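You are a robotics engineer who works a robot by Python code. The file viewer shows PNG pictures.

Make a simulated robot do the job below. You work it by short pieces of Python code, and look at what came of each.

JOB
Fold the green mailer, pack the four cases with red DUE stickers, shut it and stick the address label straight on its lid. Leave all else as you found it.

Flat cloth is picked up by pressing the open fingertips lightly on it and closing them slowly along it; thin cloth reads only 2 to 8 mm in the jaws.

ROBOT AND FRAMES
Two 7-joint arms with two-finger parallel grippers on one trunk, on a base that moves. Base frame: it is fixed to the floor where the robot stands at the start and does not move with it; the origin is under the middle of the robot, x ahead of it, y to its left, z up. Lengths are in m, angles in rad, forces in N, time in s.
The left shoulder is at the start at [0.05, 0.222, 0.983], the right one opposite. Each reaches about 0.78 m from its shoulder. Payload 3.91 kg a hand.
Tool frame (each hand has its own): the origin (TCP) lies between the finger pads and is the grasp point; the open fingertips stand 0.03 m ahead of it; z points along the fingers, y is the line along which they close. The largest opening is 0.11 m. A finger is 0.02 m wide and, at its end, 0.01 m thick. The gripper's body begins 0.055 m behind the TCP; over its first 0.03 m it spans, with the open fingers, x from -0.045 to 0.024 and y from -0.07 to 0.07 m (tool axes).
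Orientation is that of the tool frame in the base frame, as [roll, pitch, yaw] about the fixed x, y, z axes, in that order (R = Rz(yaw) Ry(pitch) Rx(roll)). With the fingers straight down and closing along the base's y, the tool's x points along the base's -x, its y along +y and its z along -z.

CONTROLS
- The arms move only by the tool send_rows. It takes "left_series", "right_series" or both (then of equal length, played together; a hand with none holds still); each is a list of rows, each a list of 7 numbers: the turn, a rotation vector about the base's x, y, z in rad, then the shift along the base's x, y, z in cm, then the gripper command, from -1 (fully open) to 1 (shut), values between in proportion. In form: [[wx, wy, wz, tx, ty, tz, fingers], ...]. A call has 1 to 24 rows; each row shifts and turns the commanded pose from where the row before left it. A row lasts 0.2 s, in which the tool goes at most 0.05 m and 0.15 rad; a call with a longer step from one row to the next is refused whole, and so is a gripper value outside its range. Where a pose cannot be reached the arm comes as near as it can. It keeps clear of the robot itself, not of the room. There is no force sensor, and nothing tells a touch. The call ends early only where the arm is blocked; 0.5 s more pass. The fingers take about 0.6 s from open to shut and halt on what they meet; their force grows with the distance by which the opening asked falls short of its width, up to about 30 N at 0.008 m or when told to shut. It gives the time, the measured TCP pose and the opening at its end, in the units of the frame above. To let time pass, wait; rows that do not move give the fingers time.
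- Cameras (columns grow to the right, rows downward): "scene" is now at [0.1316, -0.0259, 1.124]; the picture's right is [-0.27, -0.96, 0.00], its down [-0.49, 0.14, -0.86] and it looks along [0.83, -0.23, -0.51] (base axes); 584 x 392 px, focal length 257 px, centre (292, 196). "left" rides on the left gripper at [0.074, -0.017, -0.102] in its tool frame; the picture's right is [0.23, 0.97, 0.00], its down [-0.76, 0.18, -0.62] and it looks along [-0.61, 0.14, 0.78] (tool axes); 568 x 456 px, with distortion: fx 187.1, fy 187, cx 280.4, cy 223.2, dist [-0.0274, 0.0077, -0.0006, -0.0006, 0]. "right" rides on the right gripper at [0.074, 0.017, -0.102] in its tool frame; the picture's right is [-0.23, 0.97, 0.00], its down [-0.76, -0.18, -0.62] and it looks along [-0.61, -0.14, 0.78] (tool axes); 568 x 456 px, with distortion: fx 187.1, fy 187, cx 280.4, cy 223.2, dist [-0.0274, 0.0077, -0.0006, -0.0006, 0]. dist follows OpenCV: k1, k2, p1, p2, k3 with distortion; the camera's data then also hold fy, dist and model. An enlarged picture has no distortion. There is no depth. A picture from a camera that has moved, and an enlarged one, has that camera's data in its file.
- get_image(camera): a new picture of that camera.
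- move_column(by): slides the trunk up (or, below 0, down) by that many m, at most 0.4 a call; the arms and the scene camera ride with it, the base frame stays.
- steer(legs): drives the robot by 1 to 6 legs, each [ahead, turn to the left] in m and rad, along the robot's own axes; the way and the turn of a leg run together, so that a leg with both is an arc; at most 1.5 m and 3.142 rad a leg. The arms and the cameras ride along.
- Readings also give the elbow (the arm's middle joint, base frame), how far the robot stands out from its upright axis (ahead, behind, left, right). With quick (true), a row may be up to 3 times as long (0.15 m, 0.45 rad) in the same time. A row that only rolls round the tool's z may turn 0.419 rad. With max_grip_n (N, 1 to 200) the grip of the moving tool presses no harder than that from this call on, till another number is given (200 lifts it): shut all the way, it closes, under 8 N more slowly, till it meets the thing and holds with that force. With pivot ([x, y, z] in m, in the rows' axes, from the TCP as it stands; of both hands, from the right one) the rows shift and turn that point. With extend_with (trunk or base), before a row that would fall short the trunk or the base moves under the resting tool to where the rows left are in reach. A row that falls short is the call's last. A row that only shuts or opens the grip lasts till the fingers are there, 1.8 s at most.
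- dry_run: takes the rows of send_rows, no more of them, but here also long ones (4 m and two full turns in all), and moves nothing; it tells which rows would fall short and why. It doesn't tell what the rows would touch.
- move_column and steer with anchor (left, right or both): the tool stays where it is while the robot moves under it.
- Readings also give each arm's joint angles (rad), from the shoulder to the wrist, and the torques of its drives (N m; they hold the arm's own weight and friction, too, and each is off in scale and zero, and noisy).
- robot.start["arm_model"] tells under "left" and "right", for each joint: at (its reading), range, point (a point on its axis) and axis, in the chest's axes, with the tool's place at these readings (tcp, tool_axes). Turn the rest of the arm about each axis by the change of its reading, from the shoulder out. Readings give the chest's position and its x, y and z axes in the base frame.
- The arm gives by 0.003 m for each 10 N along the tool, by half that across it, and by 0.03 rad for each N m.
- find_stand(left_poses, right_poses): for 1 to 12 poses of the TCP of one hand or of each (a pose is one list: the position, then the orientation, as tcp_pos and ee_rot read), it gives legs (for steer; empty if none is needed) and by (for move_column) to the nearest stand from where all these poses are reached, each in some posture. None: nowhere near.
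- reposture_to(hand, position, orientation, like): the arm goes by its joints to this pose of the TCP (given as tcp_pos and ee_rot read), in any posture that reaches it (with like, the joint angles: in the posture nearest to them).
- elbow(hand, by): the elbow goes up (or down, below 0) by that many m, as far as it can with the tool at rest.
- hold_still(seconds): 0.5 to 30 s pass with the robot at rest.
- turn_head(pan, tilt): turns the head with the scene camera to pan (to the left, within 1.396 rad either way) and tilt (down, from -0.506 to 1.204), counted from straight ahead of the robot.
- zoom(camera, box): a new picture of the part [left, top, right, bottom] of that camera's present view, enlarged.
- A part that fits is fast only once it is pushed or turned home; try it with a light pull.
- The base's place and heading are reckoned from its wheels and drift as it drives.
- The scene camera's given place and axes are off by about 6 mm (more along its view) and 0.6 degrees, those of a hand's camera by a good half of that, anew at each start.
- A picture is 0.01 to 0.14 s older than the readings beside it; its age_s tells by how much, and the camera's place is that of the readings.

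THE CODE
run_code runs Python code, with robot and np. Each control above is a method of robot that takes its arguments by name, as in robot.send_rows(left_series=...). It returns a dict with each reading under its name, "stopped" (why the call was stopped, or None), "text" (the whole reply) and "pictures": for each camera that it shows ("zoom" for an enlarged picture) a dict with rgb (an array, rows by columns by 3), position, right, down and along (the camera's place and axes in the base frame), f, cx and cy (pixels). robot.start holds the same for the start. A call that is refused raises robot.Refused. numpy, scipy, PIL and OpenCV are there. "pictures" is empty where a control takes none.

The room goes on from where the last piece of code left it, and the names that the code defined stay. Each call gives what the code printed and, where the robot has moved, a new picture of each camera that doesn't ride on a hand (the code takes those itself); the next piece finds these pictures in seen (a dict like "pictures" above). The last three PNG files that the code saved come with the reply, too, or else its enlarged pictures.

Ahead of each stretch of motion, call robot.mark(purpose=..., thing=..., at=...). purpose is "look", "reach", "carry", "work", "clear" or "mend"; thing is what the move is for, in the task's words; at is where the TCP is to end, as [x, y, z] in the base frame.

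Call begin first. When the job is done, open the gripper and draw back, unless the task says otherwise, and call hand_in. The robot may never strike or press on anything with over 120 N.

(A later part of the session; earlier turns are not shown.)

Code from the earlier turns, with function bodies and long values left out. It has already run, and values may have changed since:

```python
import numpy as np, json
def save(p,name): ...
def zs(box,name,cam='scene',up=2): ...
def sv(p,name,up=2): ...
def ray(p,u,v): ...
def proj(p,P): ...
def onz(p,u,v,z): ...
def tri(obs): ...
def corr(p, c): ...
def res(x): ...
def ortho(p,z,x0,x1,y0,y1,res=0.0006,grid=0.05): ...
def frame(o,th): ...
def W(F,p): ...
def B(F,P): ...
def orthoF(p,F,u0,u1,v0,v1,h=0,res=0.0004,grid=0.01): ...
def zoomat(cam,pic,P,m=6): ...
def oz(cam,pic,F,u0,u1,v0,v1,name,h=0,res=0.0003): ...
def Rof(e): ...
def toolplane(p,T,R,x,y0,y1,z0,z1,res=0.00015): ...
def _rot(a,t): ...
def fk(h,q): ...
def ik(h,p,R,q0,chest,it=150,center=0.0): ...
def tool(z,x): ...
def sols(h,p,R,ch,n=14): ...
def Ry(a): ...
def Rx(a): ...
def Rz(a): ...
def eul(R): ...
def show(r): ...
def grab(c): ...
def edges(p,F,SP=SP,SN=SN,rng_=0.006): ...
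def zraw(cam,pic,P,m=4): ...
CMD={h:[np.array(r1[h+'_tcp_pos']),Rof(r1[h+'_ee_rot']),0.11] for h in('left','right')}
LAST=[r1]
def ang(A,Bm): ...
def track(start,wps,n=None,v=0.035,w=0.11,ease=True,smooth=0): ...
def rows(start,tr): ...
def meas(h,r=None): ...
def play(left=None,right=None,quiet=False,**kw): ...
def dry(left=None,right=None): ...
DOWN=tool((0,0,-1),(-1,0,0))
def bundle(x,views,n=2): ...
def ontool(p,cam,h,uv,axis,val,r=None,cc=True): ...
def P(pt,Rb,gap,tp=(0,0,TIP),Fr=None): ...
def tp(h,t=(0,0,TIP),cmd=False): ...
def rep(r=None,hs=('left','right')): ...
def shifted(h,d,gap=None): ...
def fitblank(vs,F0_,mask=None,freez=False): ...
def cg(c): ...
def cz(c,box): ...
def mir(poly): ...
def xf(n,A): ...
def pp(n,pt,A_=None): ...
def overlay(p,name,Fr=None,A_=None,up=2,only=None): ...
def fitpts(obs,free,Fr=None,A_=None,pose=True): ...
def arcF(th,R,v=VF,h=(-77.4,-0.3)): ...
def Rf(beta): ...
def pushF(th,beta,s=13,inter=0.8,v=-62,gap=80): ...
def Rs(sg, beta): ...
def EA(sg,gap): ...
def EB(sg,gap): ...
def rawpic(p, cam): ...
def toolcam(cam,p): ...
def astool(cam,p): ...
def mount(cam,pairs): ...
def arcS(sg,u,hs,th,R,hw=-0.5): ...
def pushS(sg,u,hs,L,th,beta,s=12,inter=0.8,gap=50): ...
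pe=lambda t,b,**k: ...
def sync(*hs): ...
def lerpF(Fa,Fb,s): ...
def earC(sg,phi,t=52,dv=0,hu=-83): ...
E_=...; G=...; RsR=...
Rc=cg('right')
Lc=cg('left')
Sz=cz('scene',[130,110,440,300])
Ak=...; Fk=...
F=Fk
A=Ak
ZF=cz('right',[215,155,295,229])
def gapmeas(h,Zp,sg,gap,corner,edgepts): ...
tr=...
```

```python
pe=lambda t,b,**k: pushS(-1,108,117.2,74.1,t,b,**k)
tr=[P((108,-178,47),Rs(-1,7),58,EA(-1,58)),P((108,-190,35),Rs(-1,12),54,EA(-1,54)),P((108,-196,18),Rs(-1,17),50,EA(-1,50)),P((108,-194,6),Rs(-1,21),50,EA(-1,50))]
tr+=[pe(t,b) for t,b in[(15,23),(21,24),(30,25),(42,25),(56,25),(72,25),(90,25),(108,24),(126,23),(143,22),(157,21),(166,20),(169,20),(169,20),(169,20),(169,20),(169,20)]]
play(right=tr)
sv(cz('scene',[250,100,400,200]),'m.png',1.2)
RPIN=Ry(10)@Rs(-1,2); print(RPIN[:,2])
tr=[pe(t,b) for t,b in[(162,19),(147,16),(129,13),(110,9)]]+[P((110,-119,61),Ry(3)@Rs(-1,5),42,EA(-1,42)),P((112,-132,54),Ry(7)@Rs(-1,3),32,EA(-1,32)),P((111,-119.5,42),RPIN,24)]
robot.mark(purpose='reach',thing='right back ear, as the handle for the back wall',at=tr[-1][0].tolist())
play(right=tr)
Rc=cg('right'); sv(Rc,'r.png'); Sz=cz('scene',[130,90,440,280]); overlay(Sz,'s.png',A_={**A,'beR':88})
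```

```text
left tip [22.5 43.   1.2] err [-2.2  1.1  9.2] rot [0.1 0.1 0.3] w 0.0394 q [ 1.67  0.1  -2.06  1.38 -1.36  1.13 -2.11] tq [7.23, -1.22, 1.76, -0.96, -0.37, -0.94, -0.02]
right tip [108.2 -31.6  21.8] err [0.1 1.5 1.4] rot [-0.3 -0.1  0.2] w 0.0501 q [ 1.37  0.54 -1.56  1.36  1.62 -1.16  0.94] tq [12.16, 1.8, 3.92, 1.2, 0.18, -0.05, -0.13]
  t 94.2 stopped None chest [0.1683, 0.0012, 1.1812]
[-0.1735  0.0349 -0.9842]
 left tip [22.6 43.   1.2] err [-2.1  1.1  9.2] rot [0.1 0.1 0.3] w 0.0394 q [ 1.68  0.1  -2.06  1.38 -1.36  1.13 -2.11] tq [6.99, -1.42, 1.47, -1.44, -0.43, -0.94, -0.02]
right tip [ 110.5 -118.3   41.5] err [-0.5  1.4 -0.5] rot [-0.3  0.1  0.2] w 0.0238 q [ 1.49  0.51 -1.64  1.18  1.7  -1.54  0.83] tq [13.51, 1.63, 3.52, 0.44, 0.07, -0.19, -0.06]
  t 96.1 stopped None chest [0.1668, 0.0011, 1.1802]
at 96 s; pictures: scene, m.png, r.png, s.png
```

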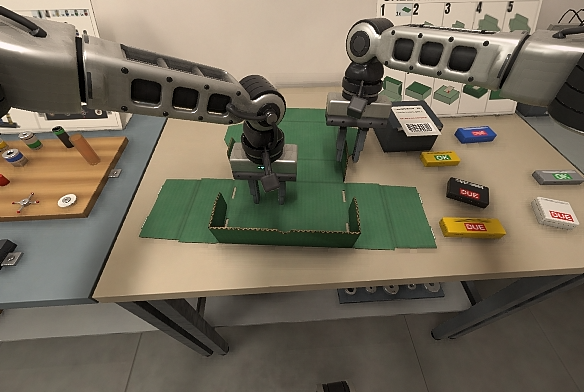

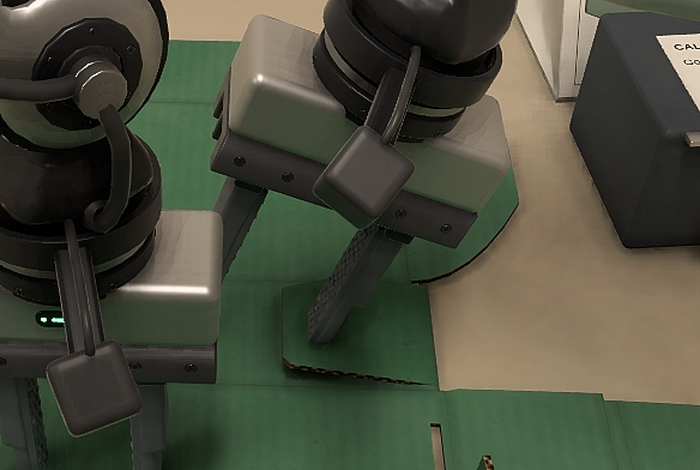

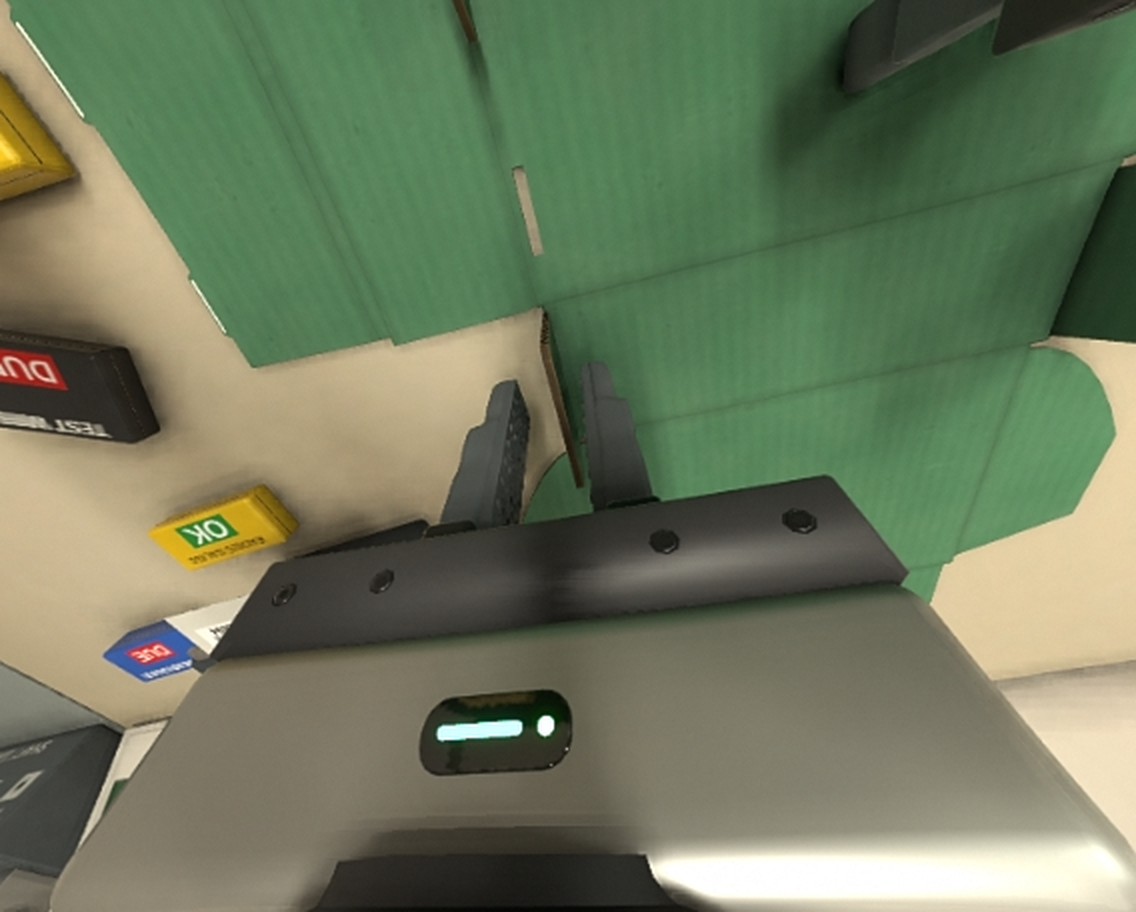

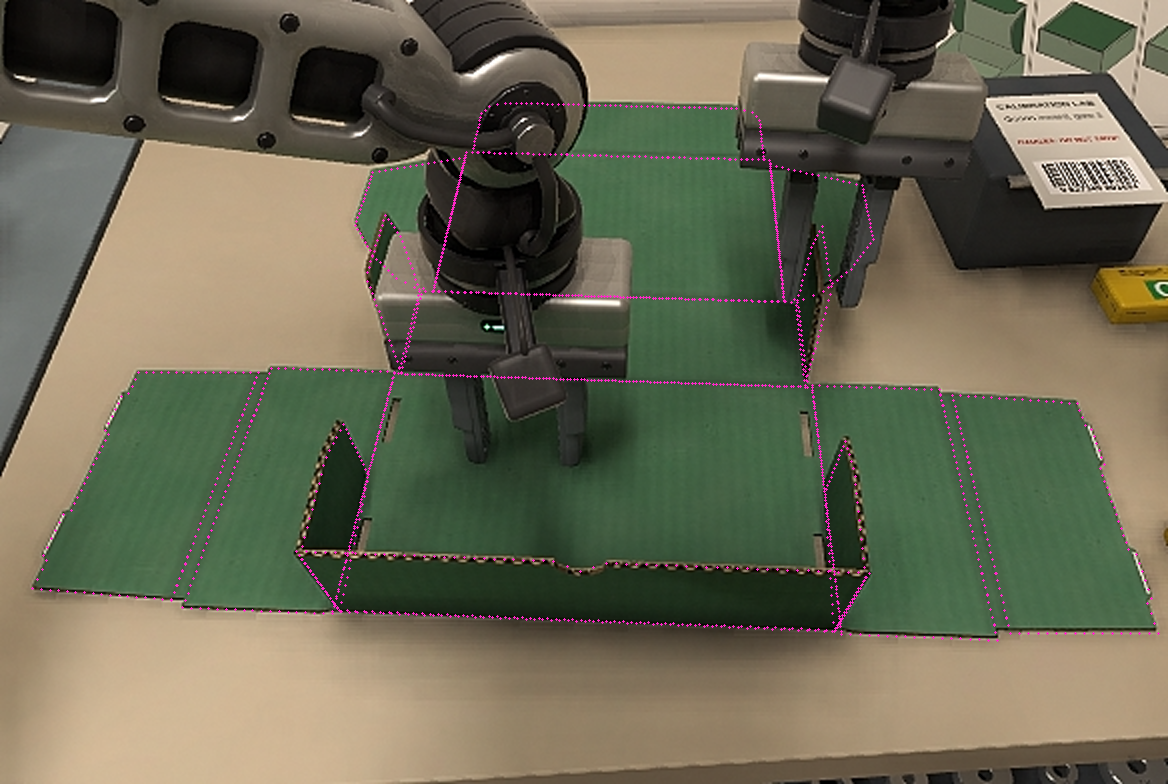

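```python
PT=(0,0,10)
def pinB(th,tilt,gap=0):
    a=np.radians(60.2+th); return P((79.2+68.4*np.cos(a),-117.6,-1.3+68.4*np.sin(a)),Ry(tilt)@DOWN,gap,PT)
robot.mark(purpose='work',thing='raise the back wall of the mailer',at=pinB(86,-12)[0].tolist())
play(right=[pinB(0,10,14)],quiet=True)
r=robot.send_rows(right_series=[[0,0,0,0,0,0,1.0]],max_grip_n=9); CMD['right'][2]=0; LAST[0]=r; rep()
play(right=[pinB(t,10-t*22/86) for t in(3,9,17,26,35,44)])
Rc=cg('right'); sv(Rc,'r.png',1.5); Sz=cz('scene',[130,40,440,280]); overlay(Sz,'s.png',A_={**A,'beR':91,'back':44})
```

```text
left tip [22.6 43.   1.2] err [-2.1  1.1  9.2] rot [0.1 0.1 0.3] w 0.0394 q [ 1.68  0.1  -2.06  1.38 -1.36  1.13 -2.11] tq [7.17, -0.7, 1.57, -0.84, -0.38, -0.98, -0.03]
right tip [ 110.4 -116.2   43.4] err [-0.2  1.6  1.1] rot [-0.3 -0.3  0.2] w 0.0021 q [ 1.5   0.49 -1.65  1.18  1.68 -1.56  0.85] tq [14.18, 1.21, 3.51, 0.36, 0.16, -0.23, -0.18]
  t 97.7 stopped None chest [0.1668, 0.001, 1.1801]
 left tip [21.5 40.5  1.3] err [-3.1 -1.4  9.3] rot [ 0.1  0.2 -0.3] w 0.0401 q [ 1.68  0.1  -2.06  1.38 -1.35  1.13 -2.12] tq [8.22, 0.47, 0.58, -2.82, -1.13, -0.93, 0.17]
right tip [  65.9 -118.8   50. ] err [ 2.7 -1.   1. ] rot [-0.3 -0.9 -0.6] w 0.0033 q [ 1.53  0.68 -1.67  1.67  1.49 -1.44  1.18] tq [9.34, -1.77, 3.63, 4.11, 2.15, -0.01, -0.3]
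  t 99.5 stopped None chest [0.1664, -0.0002, 1.18]
at 100 s; pictures: scene, r.png, s.png
```

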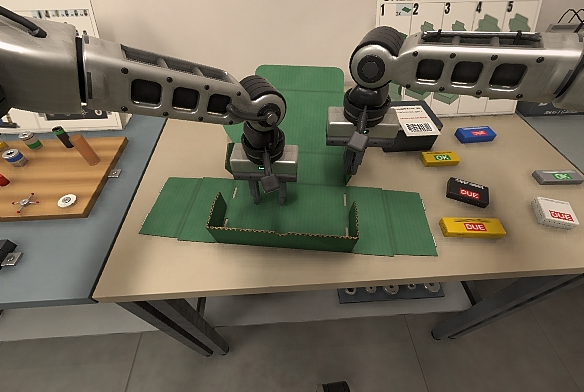

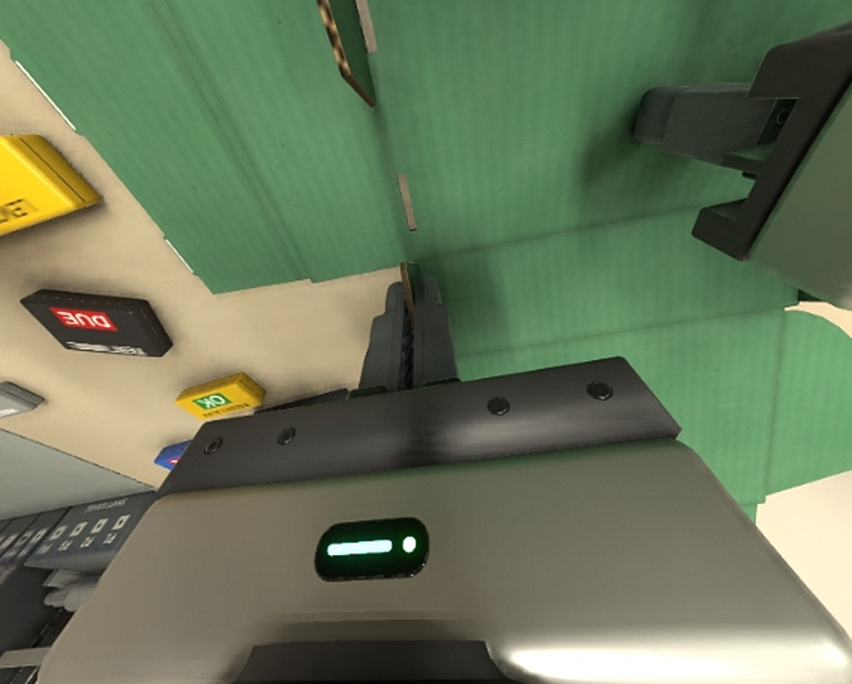

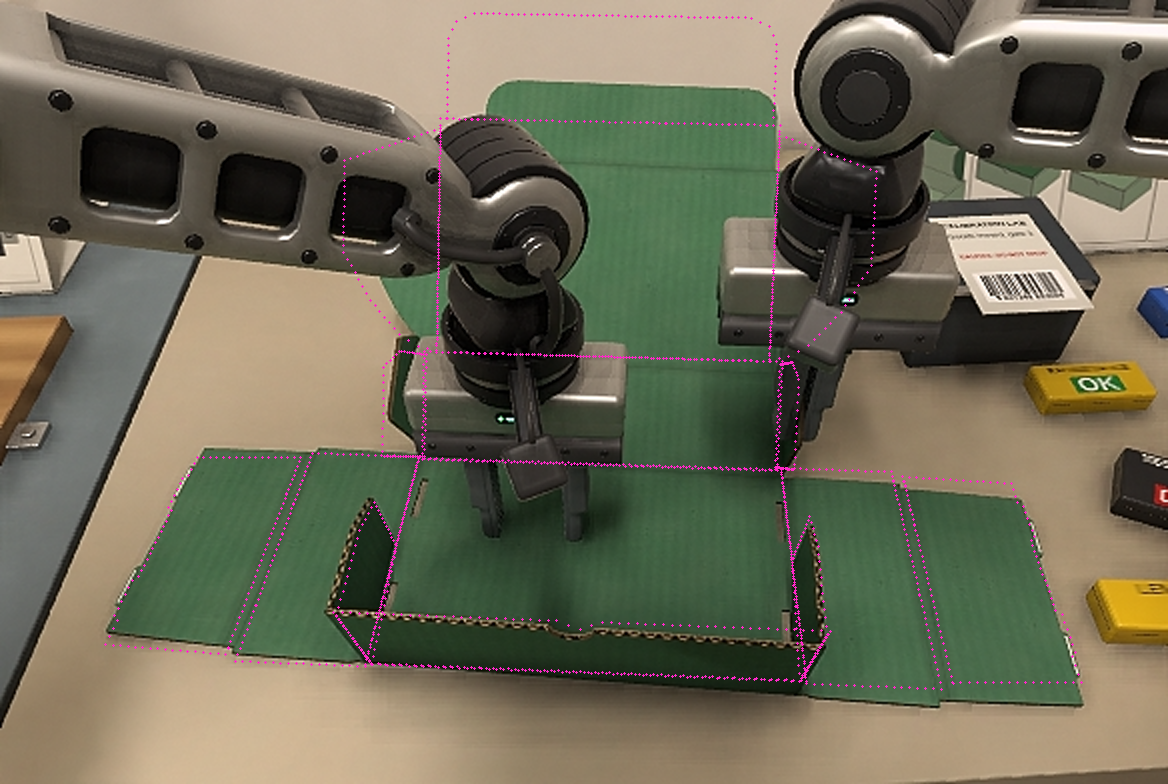

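```python
Rc=cg('right')
Fk,Ak=fitpts([(Sz,'siR',(-73.3,-273.4),(1083,705)),(Sz,'siR',(73.3,-273.4),(1020,498)),(Sz,'siL',(73.3,273.4),(203,449)),(Sz,'siL',(-73.3,273.4),(107,631)),
 (Sz,'front',(-151.7,-120),(824,645)),(Sz,'front',(-151.7,120),(329,609)),(Sz,'tuck',(366,102),(495,85)),(Sz,'tuck',(366,-102),(768,93)),(Sz,'lid',(304,-107),(775,170)),
 (Rc,'siR',(73.3,-273.4),(286,392)),(Rc,'back',(151.7,111.4),(1047,414)),(Rc,'lid',(304,111.4),(1021,668))],['front','back','lid'],A_={**A,'beR':91,'back':30})
overlay(Rc,'r.png',Fk,Ak,only=['back','beR','lid','soR','floor'])
Fprev=F; F=Fk; A=Ak; rep()
Rb,tb=xf('beR',A); print('pin in ear coords',Rb.T@(tp('right',PT)-tb), 'tip',Rb.T@(tp('right')-tb))
```

```text
pose [-2.3  0.5 -2.2] {'front': np.float64(79.8), 'back': np.float64(28.9), 'lid': np.float64(-0.6)} res [-1. -1. -0.  0.  2. -0. -0.  1. -1. -1. -2.  0. -1.  2.  2.  4. -1.  3.
 -2.  4. -1. -1.  1.  6.]
 left tip [22.2 40.9  1.3] err [-3.1 -1.5  9.3] rot [ 0.1  0.2 -0.3] w 0.0401 q [ 1.68  0.1  -2.06  1.38 -1.35  1.13 -2.12] tq [8.22, 0.47, 0.58, -2.82, -1.13, -0.93, 0.17]
right tip [  72.7 -116.5   50. ] err [ 2.8 -0.9  1. ] rot [-0.2 -0.9 -0.6] w 0.0033 q [ 1.53  0.68 -1.67  1.67  1.49 -1.44  1.18] tq [9.34, -1.77, 3.63, 4.11, 2.15, -0.01, -0.3]
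  t 99.5 stopped None chest [0.1664, -0.0002, 1.18]
pin in ear coords [ 105.5135 -182.2919    1.2132] tip [  98.2941 -168.0028    1.4626]
at 100 s; pictures: r.png
```

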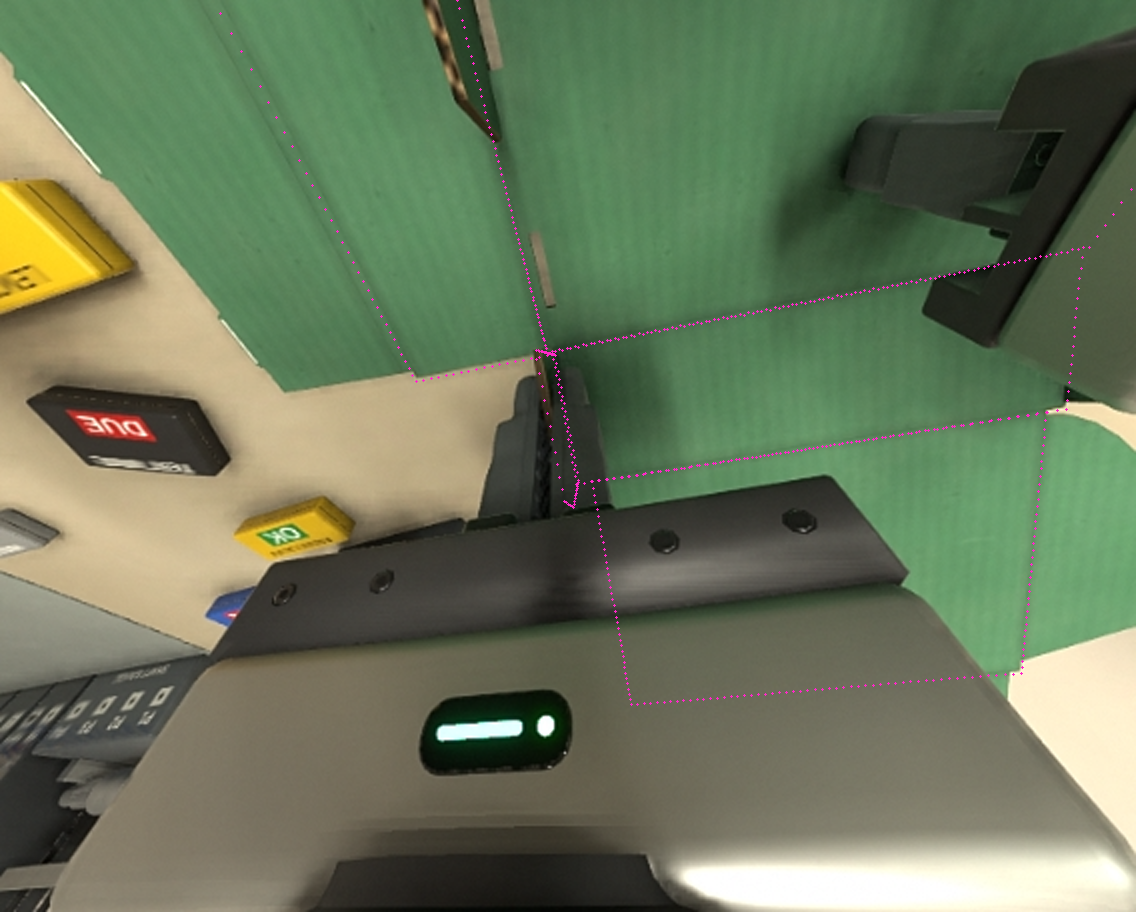

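```python
def about(pose,pt,axis,deg,rdeg=None,tpoint=(0,0,0)):
    "move the tool point on the arc by deg about the box-frame axis through pt; turn the tool by rdeg"
    c=W(F,np.array(pt,float)/1000); ax=F['R']@np.array(axis,float); rdeg=deg if rdeg is None else rdeg
    t=np.array(tpoint,float)/1000; q=pose[0]+pose[1]@t; q2=c+_rot(ax,np.radians(deg))@(q-c); R=_rot(ax,np.radians(rdeg))@pose[1]
    return [q2-R@t,R,pose[2]]
base=P((71.5,-116.5,65.5),Ry(-1.5)@DOWN,0,PT)
tr=[about(base,(79.2,0,-1.3),(0,-1,0),d,rd,PT) for d,rd in[(3,3),(9,8),(16,14),(23,20),(30,25),(37,27),(44,28),(50,28),(54,28)]]
play(right=tr)
Rc=cg('right'); sv(Rc,'r.png',2); Sz=cz('scene',[130,20,440,280]); overlay(Sz,'s.png',A_={**A,'beR':91,'back':80})
```

```text
left tip [22.3 40.9  1.4] err [-3.1 -1.5  9.4] rot [ 0.1  0.1 -0.2] w 0.0401 q [ 1.67  0.1  -2.06  1.38 -1.36  1.12 -2.12] tq [8.04, 0.74, 0.58, -2.32, -0.94, -0.61, 0.15]
right tip [  30.7 -115.8   22.9] err [1.8 0.9 4.9] rot [-0.3 -1.  -0.3] w 0.0029 q [ 1.46  0.74 -1.87  2.17  0.76 -1.42  1.8 ] tq [7.17, -0.34, 2.26, 2.65, 0.62, 0.51, -0.23]
  t 101.7 stopped None chest [0.166, 0.0006, 1.1827]
at 102 s; pictures: scene, r.png, s.png
```

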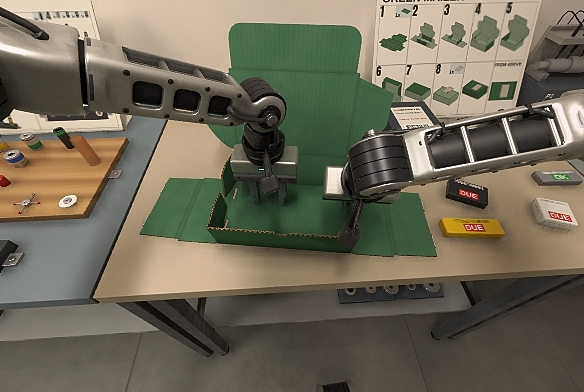

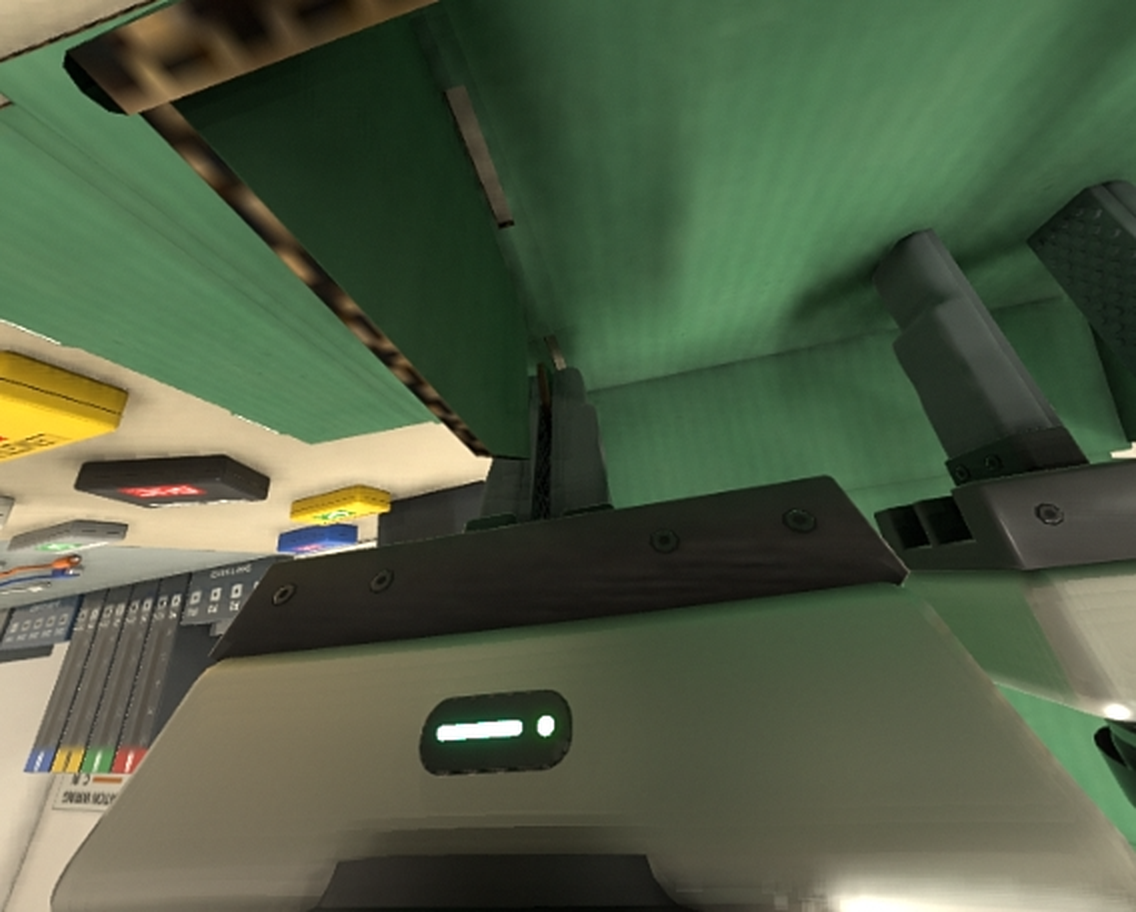

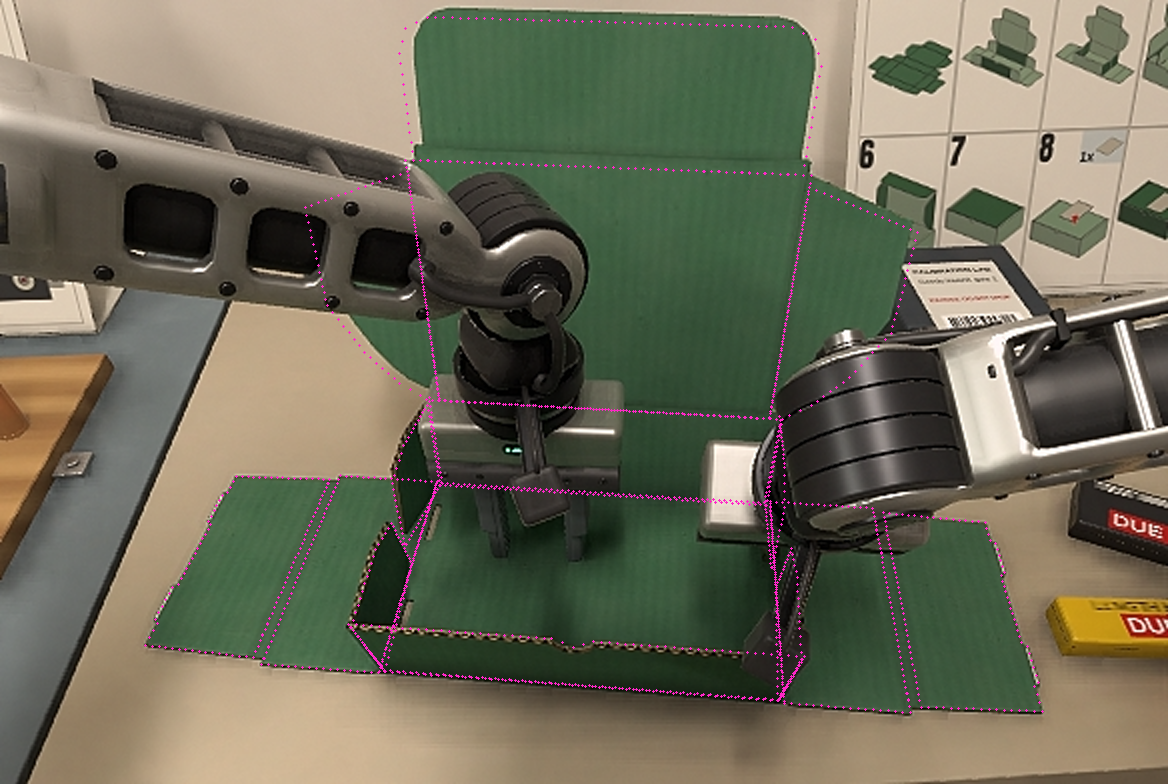

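```python
tr=[P((u_,-116.6,w_),Ry(-t)@DOWN,0) for u_,w_,t in[(30,15,26),(29.5,11,21),(29.5,7,15),(30,3,10),(30.5,-1,6),(31,-5,4)]]
play(right=tr)
Rc=cg('right'); sv(Rc,'r.png',2); Sz=cz('scene',[130,20,440,280]); overlay(Sz,'s.png',A_={**A,'beR':91,'back':90})
```

```text
left tip [23.1 41.8  2.4] err [-2.3 -0.7 10.4] rot [-0.  -0.1  0.3] w 0.0401 q [ 1.67  0.1  -2.06  1.37 -1.36  1.12 -2.11] tq [7.31, 0.03, 0.95, -1.31, -0.49, -0.38, -0.05]
right tip [  29.9 -115.9    1.6] err [-1.3  0.9  6.6] rot [-0.4 -0.5 -0.1] w 0.0029 q [ 1.45  0.71 -1.76  1.84  1.33 -1.34  1.39] tq [7.63, -0.06, 2.73, -1.35, -0.87, 0.88, -0.25]
  t 103.1 stopped None chest [0.1655, 0.0007, 1.1826]
at 103 s; pictures: scene, r.png, s.png
```

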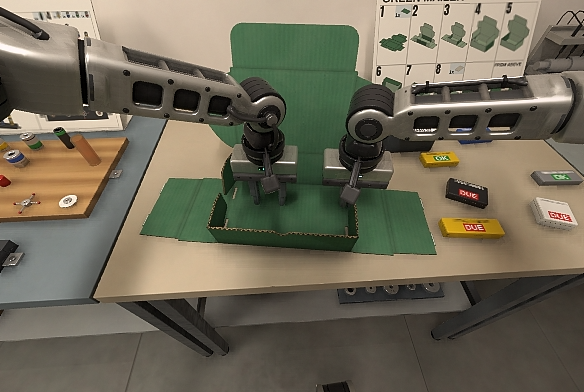

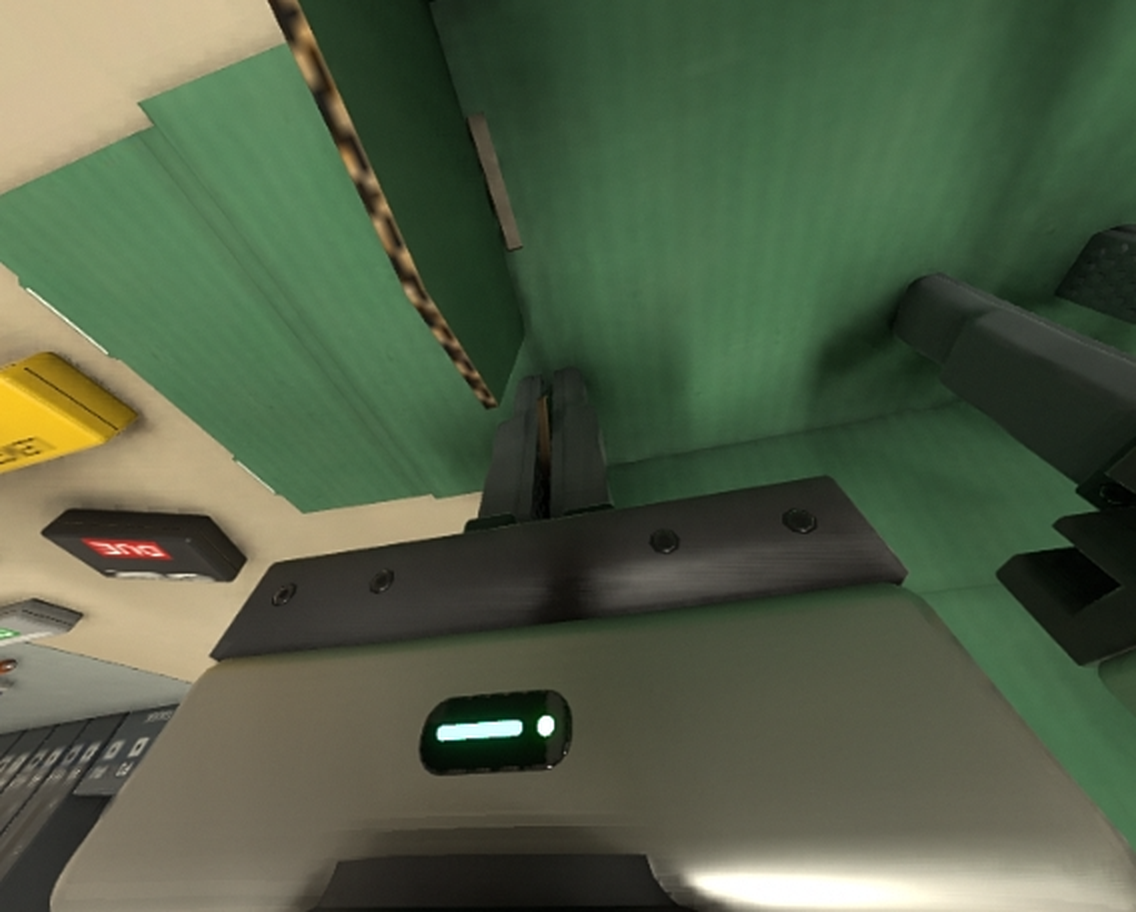

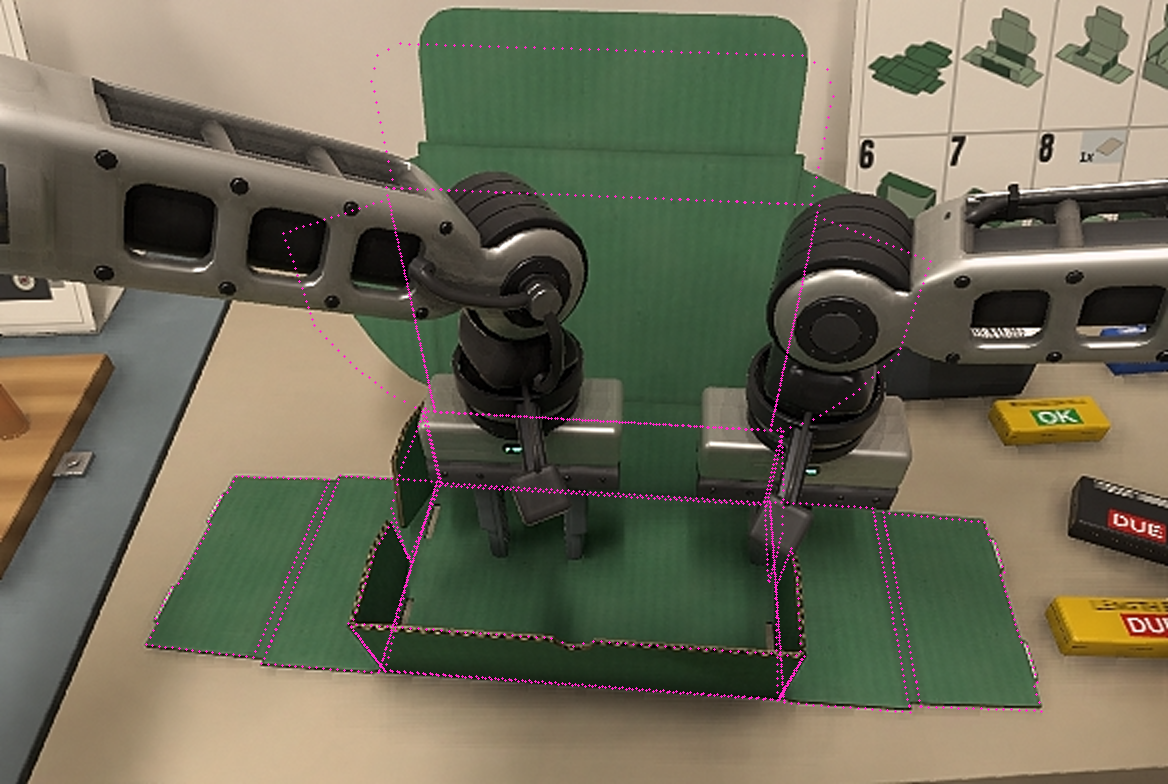

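```python
Lc=cg('left'); Z2=cz('scene',[200,150,290,230]); sv(Z2,'a.png'); sv(Lc,'l.png')
Fk,Ak=fitpts([(Sz,'siR',(-73.3,-273.4),(1041,707)),(Sz,'siR',(73.3,-273.4),(985,519)),(Sz,'siL',(73.3,273.4),(233,477)),(Sz,'siL',(-73.3,273.4),(147,646)),
 (Sz,'front',(-151.7,-120),(804,656)),(Sz,'front',(-151.7,120),(351,625)),(Sz,'lid',(304,111.4),(421,141)),(Sz,'lid',(304,-111.4),(804,155)),
 (Rc,'siR',(73.3,-273.4),(304,513)),(Rc,'soR',(-80.5,-196.1),(138,103))],['front','back'],A_={**A,'beR':91,'back':70,'lid':-1})
```

```text
pose [0.6 0.7 0.1] {'front': np.float64(79.4), 'back': np.float64(70.5)} res [-1.  2. -2.  2.  3. -1. -2. -1. -1. -0. -3. -1.  2.  7. -4.  6. -2.  2.
 -1.  3.]
at 103 s; pictures: a.png, l.png
```

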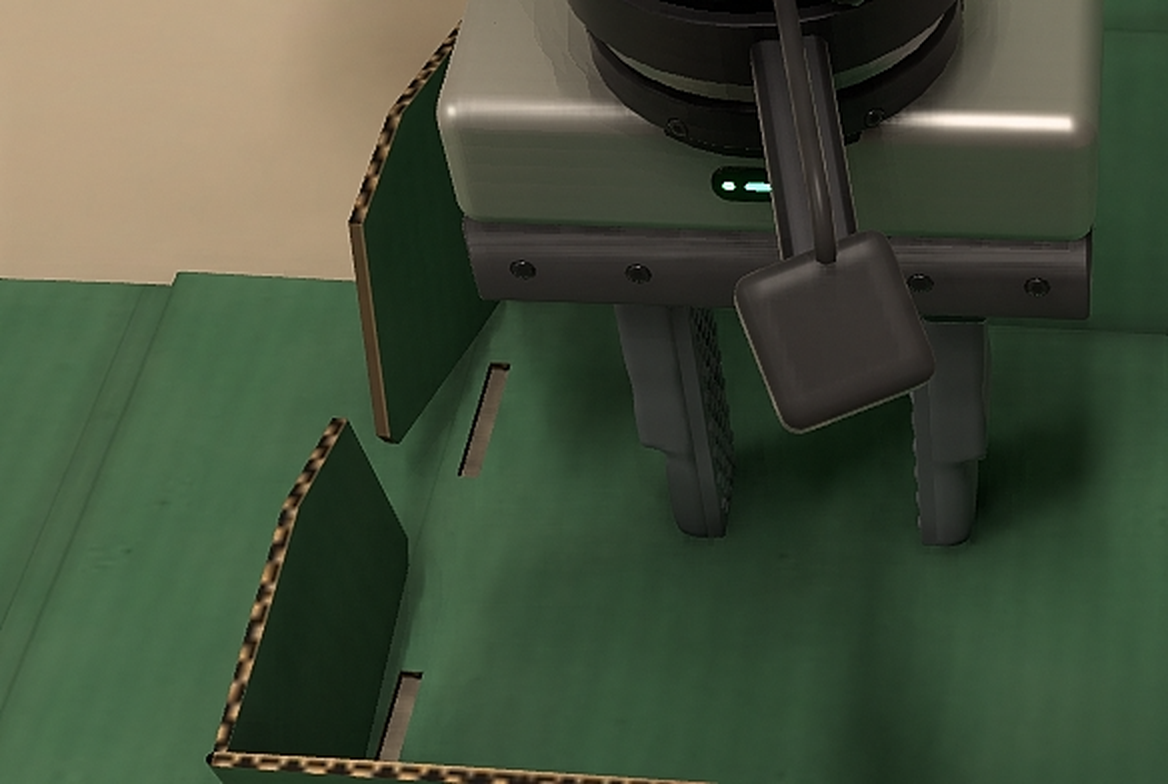

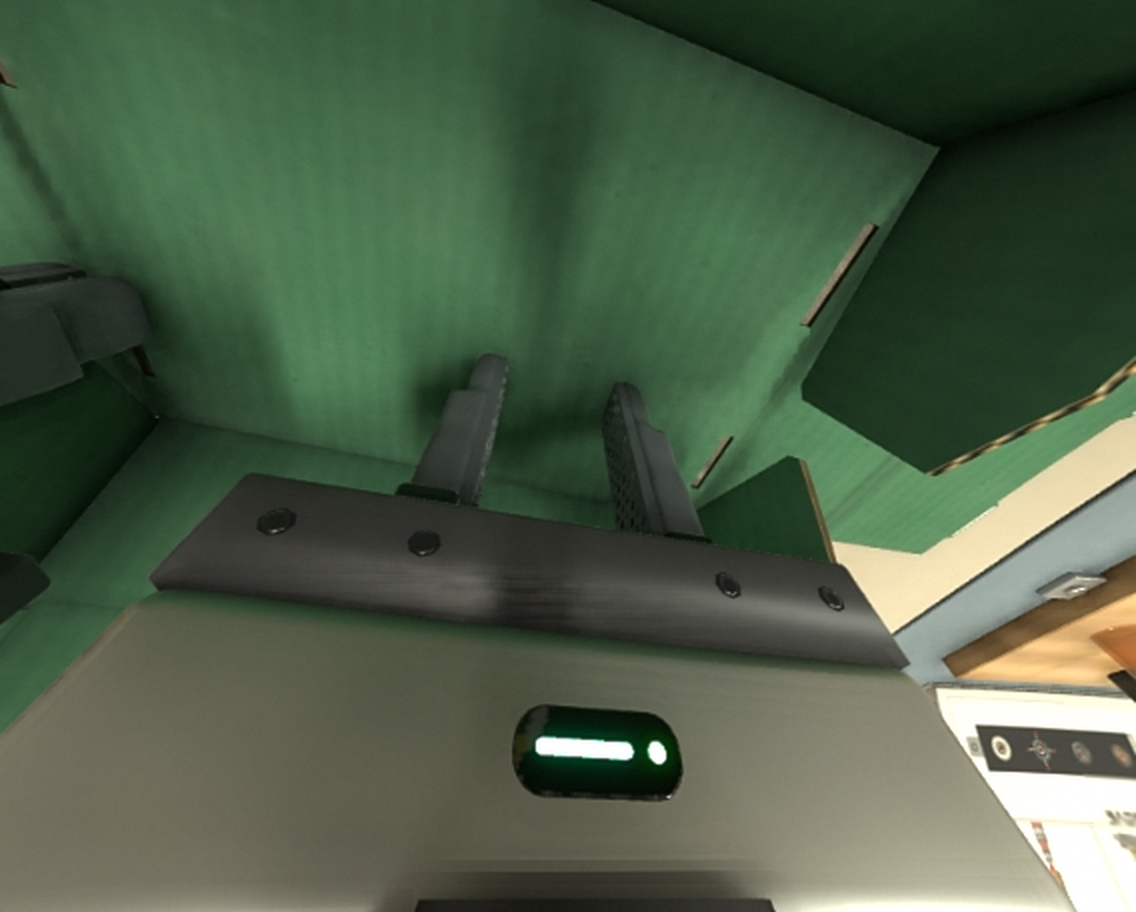

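```python
F=Fk; A=Ak
def earcorner(th,dw=0): 
    p=pp('beL',(146.4,169.4,-1.3),{**A,'back':th,'beL':87}); return (p[0]+1,p[1]+2,p[2]+dw)
print(earcorner(70.5),earcorner(89))
RE=Ry(-4)@DOWN
tl=[P((23,42,4),DOWN,38)]; tl+=track(tl[-1],[P((28,48,55),Ry(-2)@DOWN,15),P((45,85,93),RE,0),P(earcorner(70.5,12),RE,0),P(earcorner(70.5,0.5),RE,0)],n=8,smooth=1)
robot.mark(purpose='reach',thing='left back ear of the mailer',at=tl[-1][0].tolist())
play(left=tl)
sv(cz('scene',[190,120,290,220]),'a.png',1.3)
```

```text
(np.float64(56.134082440619295), np.float64(124.6852591918769), np.float64(78.61122098488114)) (np.float64(32.05324904231847), np.float64(124.6852591918769), np.float64(66.85064110859965))
 left tip [ 54.6 125.7  80.3] err [-1.5  0.9  1.2] rot [ 0.3 -0.  -0. ] w 0.0001 q [ 1.81  0.33 -2.    1.44 -1.35  1.22 -2.31] tq [13.21, -0.03, 5.57, -1.07, -0.16, -0.15, 0.01]
right tip [  29.9 -115.4    2.5] err [-0.4  2.   7.5] rot [-0.1 -0.3  0.1] w 0.003 q [ 1.45  0.71 -1.76  1.84  1.34 -1.33  1.38] tq [6.83, 0.81, 1.39, -0.75, -0.37, 0.07, -0.18]
  t 105.3 stopped None chest [0.1672, 0.0001, 1.1818]
at 105 s; pictures: scene, a.png
```

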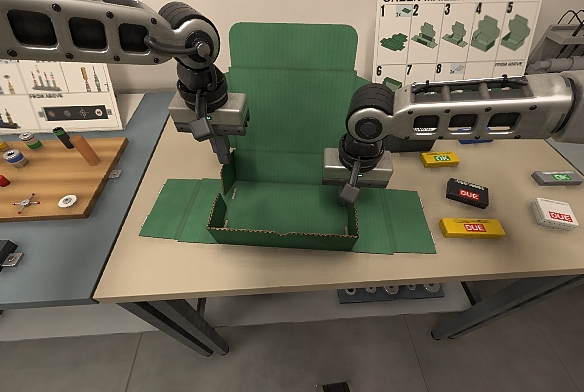

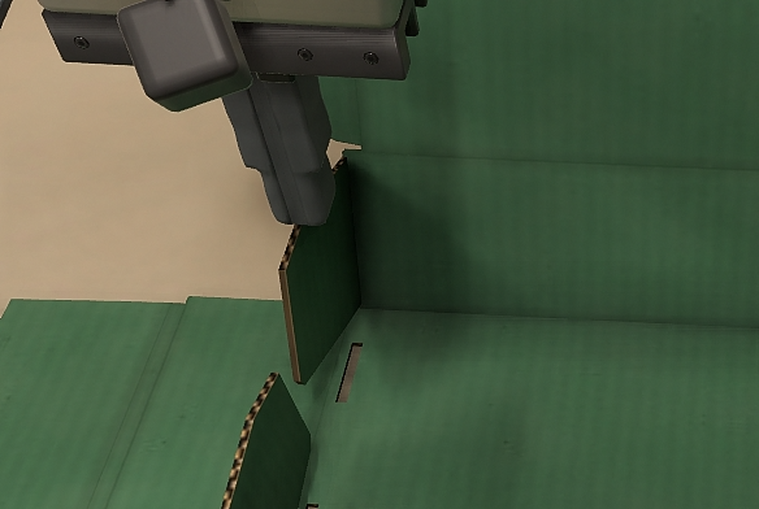

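```python
tl=[P(earcorner(t,d),RE,0) for t,d in[(70.5,-1),(71,-1.5),(73,-1.5),(77,-1.5),(82,-1.5),(86,-1.5),(89,-1.5),(90,-1.5)]]
robot.mark(purpose='work',thing='press the back wall upright by its ear',at=tl[-1][0].tolist())
play(tl,[shifted('right',(0,0,0),gap=8)])
sv(cz('scene',[190,120,400,260]),'a.png',1.6)
r=robot.send_rows(right_series=[[0,0,0,0,0,0,1.0]],max_grip_n=200); CMD['right'][2]=0; LAST[0]=r; rep()
Rc=cg('right'); sv(Rc,'r.png',1.5); Sz=cz('scene',[130,20,440,280]); overlay(Sz,'s.png',A_={**A,'beR':91,'back':89})
```

```text
left tip [ 29.2 126.6  69.8] err [-1.8  1.8  5.3] rot [ 0.3 -0.3 -0. ] w 0.0001 q [ 1.83  0.37 -2.04  1.57 -1.38  1.17 -2.23] tq [9.22, 0.44, 2.99, -1.21, -0.33, -0.27, 0.01]
right tip [  30.3 -115.4    2.5] err [-0.1  2.   7.5] rot [ 0.  -0.4  0. ] w 0.0084 q [ 1.45  0.71 -1.75  1.83  1.34 -1.33  1.38] tq [6.81, 0.91, 1.6, 0.37, -0.1, 0.11, -0.09]
  t 107.2 stopped None chest [0.166, -0.0006, 1.1823]
 left tip [ 28.8 127.   69.5] err [-2.2  2.1  5. ] rot [ 0.3 -0.2 -0. ] w 0.0001 q [ 1.83  0.37 -2.04  1.57 -1.37  1.17 -2.23] tq [9.95, -0.63, 3.79, -1.63, -0.22, -0.28, 0.02]
right tip [  30.5 -115.3    2.6] err [0.1 2.1 7.6] rot [-0.1 -0.5  0.4] w 0.0022 q [ 1.45  0.71 -1.75  1.83  1.34 -1.33  1.37] tq [6.97, 1.19, 1.26, -0.17, -0.11, -0.07, -0.06]
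  t 107.9 stopped None chest [0.1659, -0.0004, 1.1822]
at 108 s; pictures: scene, a.png, r.png, s.png
```

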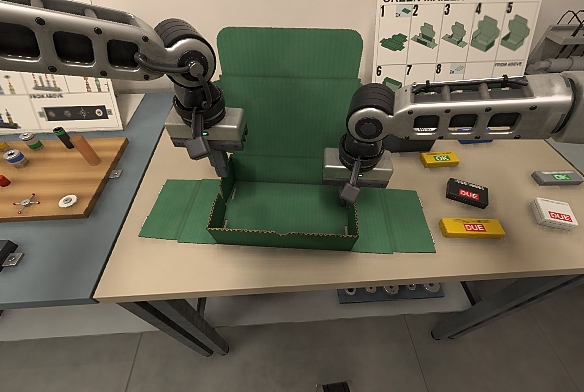

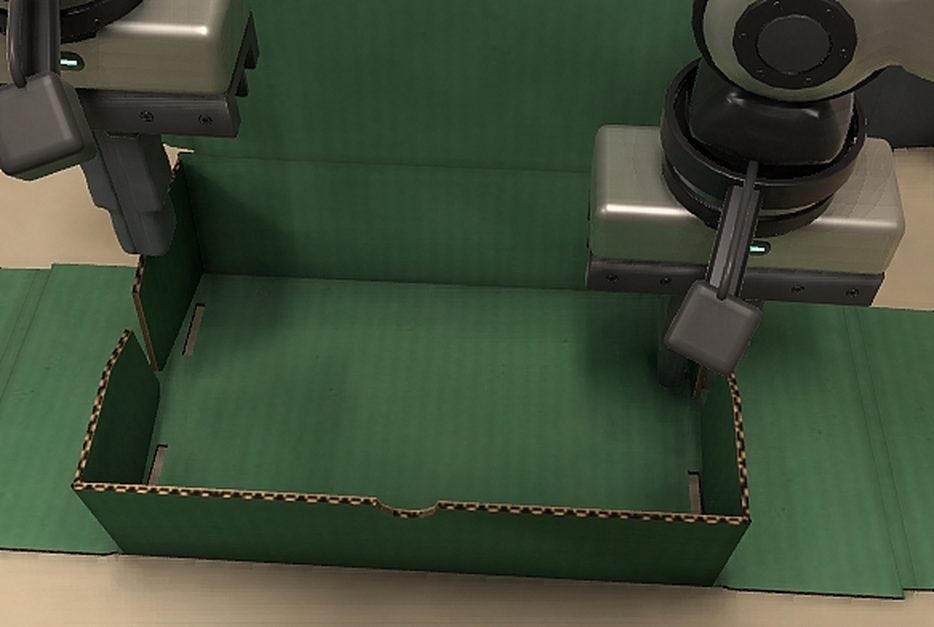

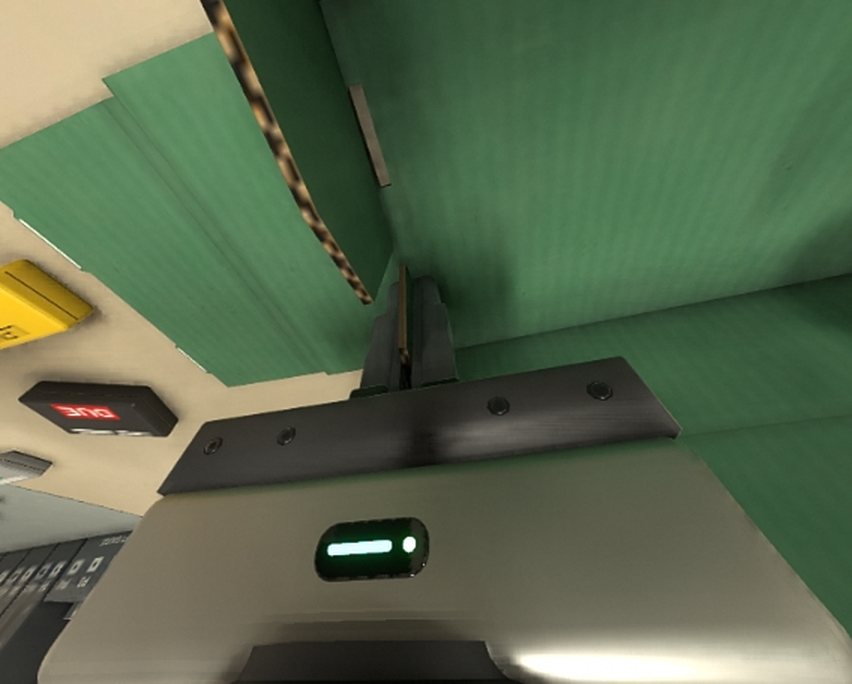

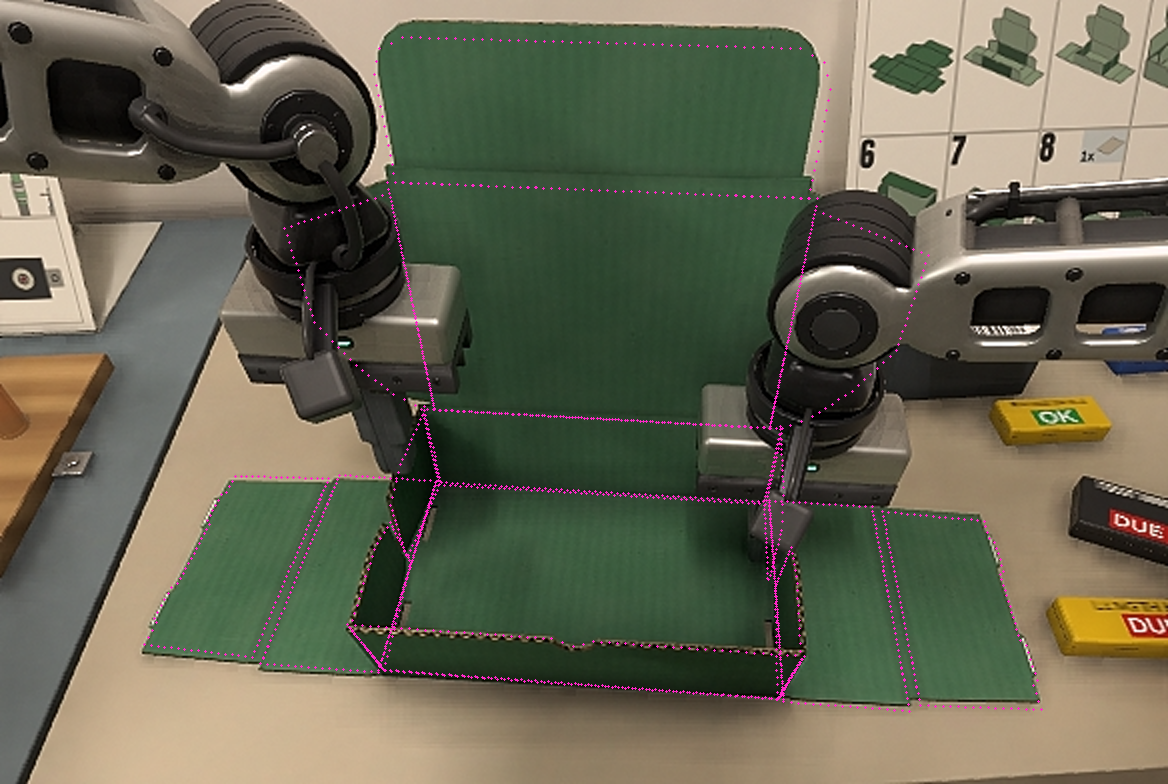

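```python
G=60; RsL=Rs(1,5); E_=EA(1,G)
tl=track(CMD['left'],[P((27,130,76),RE,0),P((18,180,66),Ry(-2)@Rs(1,2),25),P((8,284,28),RsL,G,E_),P((8,285,11),RsL,G,E_)],n=8,smooth=1)
robot.mark(purpose='reach',thing='left side wall of the mailer',at=tl[-1][0].tolist())
play(left=tl)
Lc=cg('left'); sv(Lc,'l.png'); ZF=cz('left',[275,155,365,227]); sv(ZF,'a.png'); Sz=cz('scene',[130,20,440,280]); sv(Sz,'s.png')
```

```text
left tip [  6.5 257.2  15.3] err [-1.6  1.9  1.7] rot [ 0.4 -0.1  0.1] w 0.0603 q [ 1.74  0.7  -2.1   1.54 -1.34  1.11 -2.61] tq [13.01, -1.36, 5.79, -0.86, 0.03, -0.02, 0.0]
right tip [  31.  -114.7    1.3] err [0.6 2.6 6.3] rot [ 0.  -0.4  0.2] w 0.0022 q [ 1.48  0.71 -1.78  1.84  1.35 -1.31  1.38] tq [6.79, 1.22, 1.43, -0.74, -0.33, 0.13, -0.06]
  t 110.1 stopped None chest [0.168, -0.0003, 1.1808]
at 110 s; pictures: scene, l.png, a.png, s.png
```

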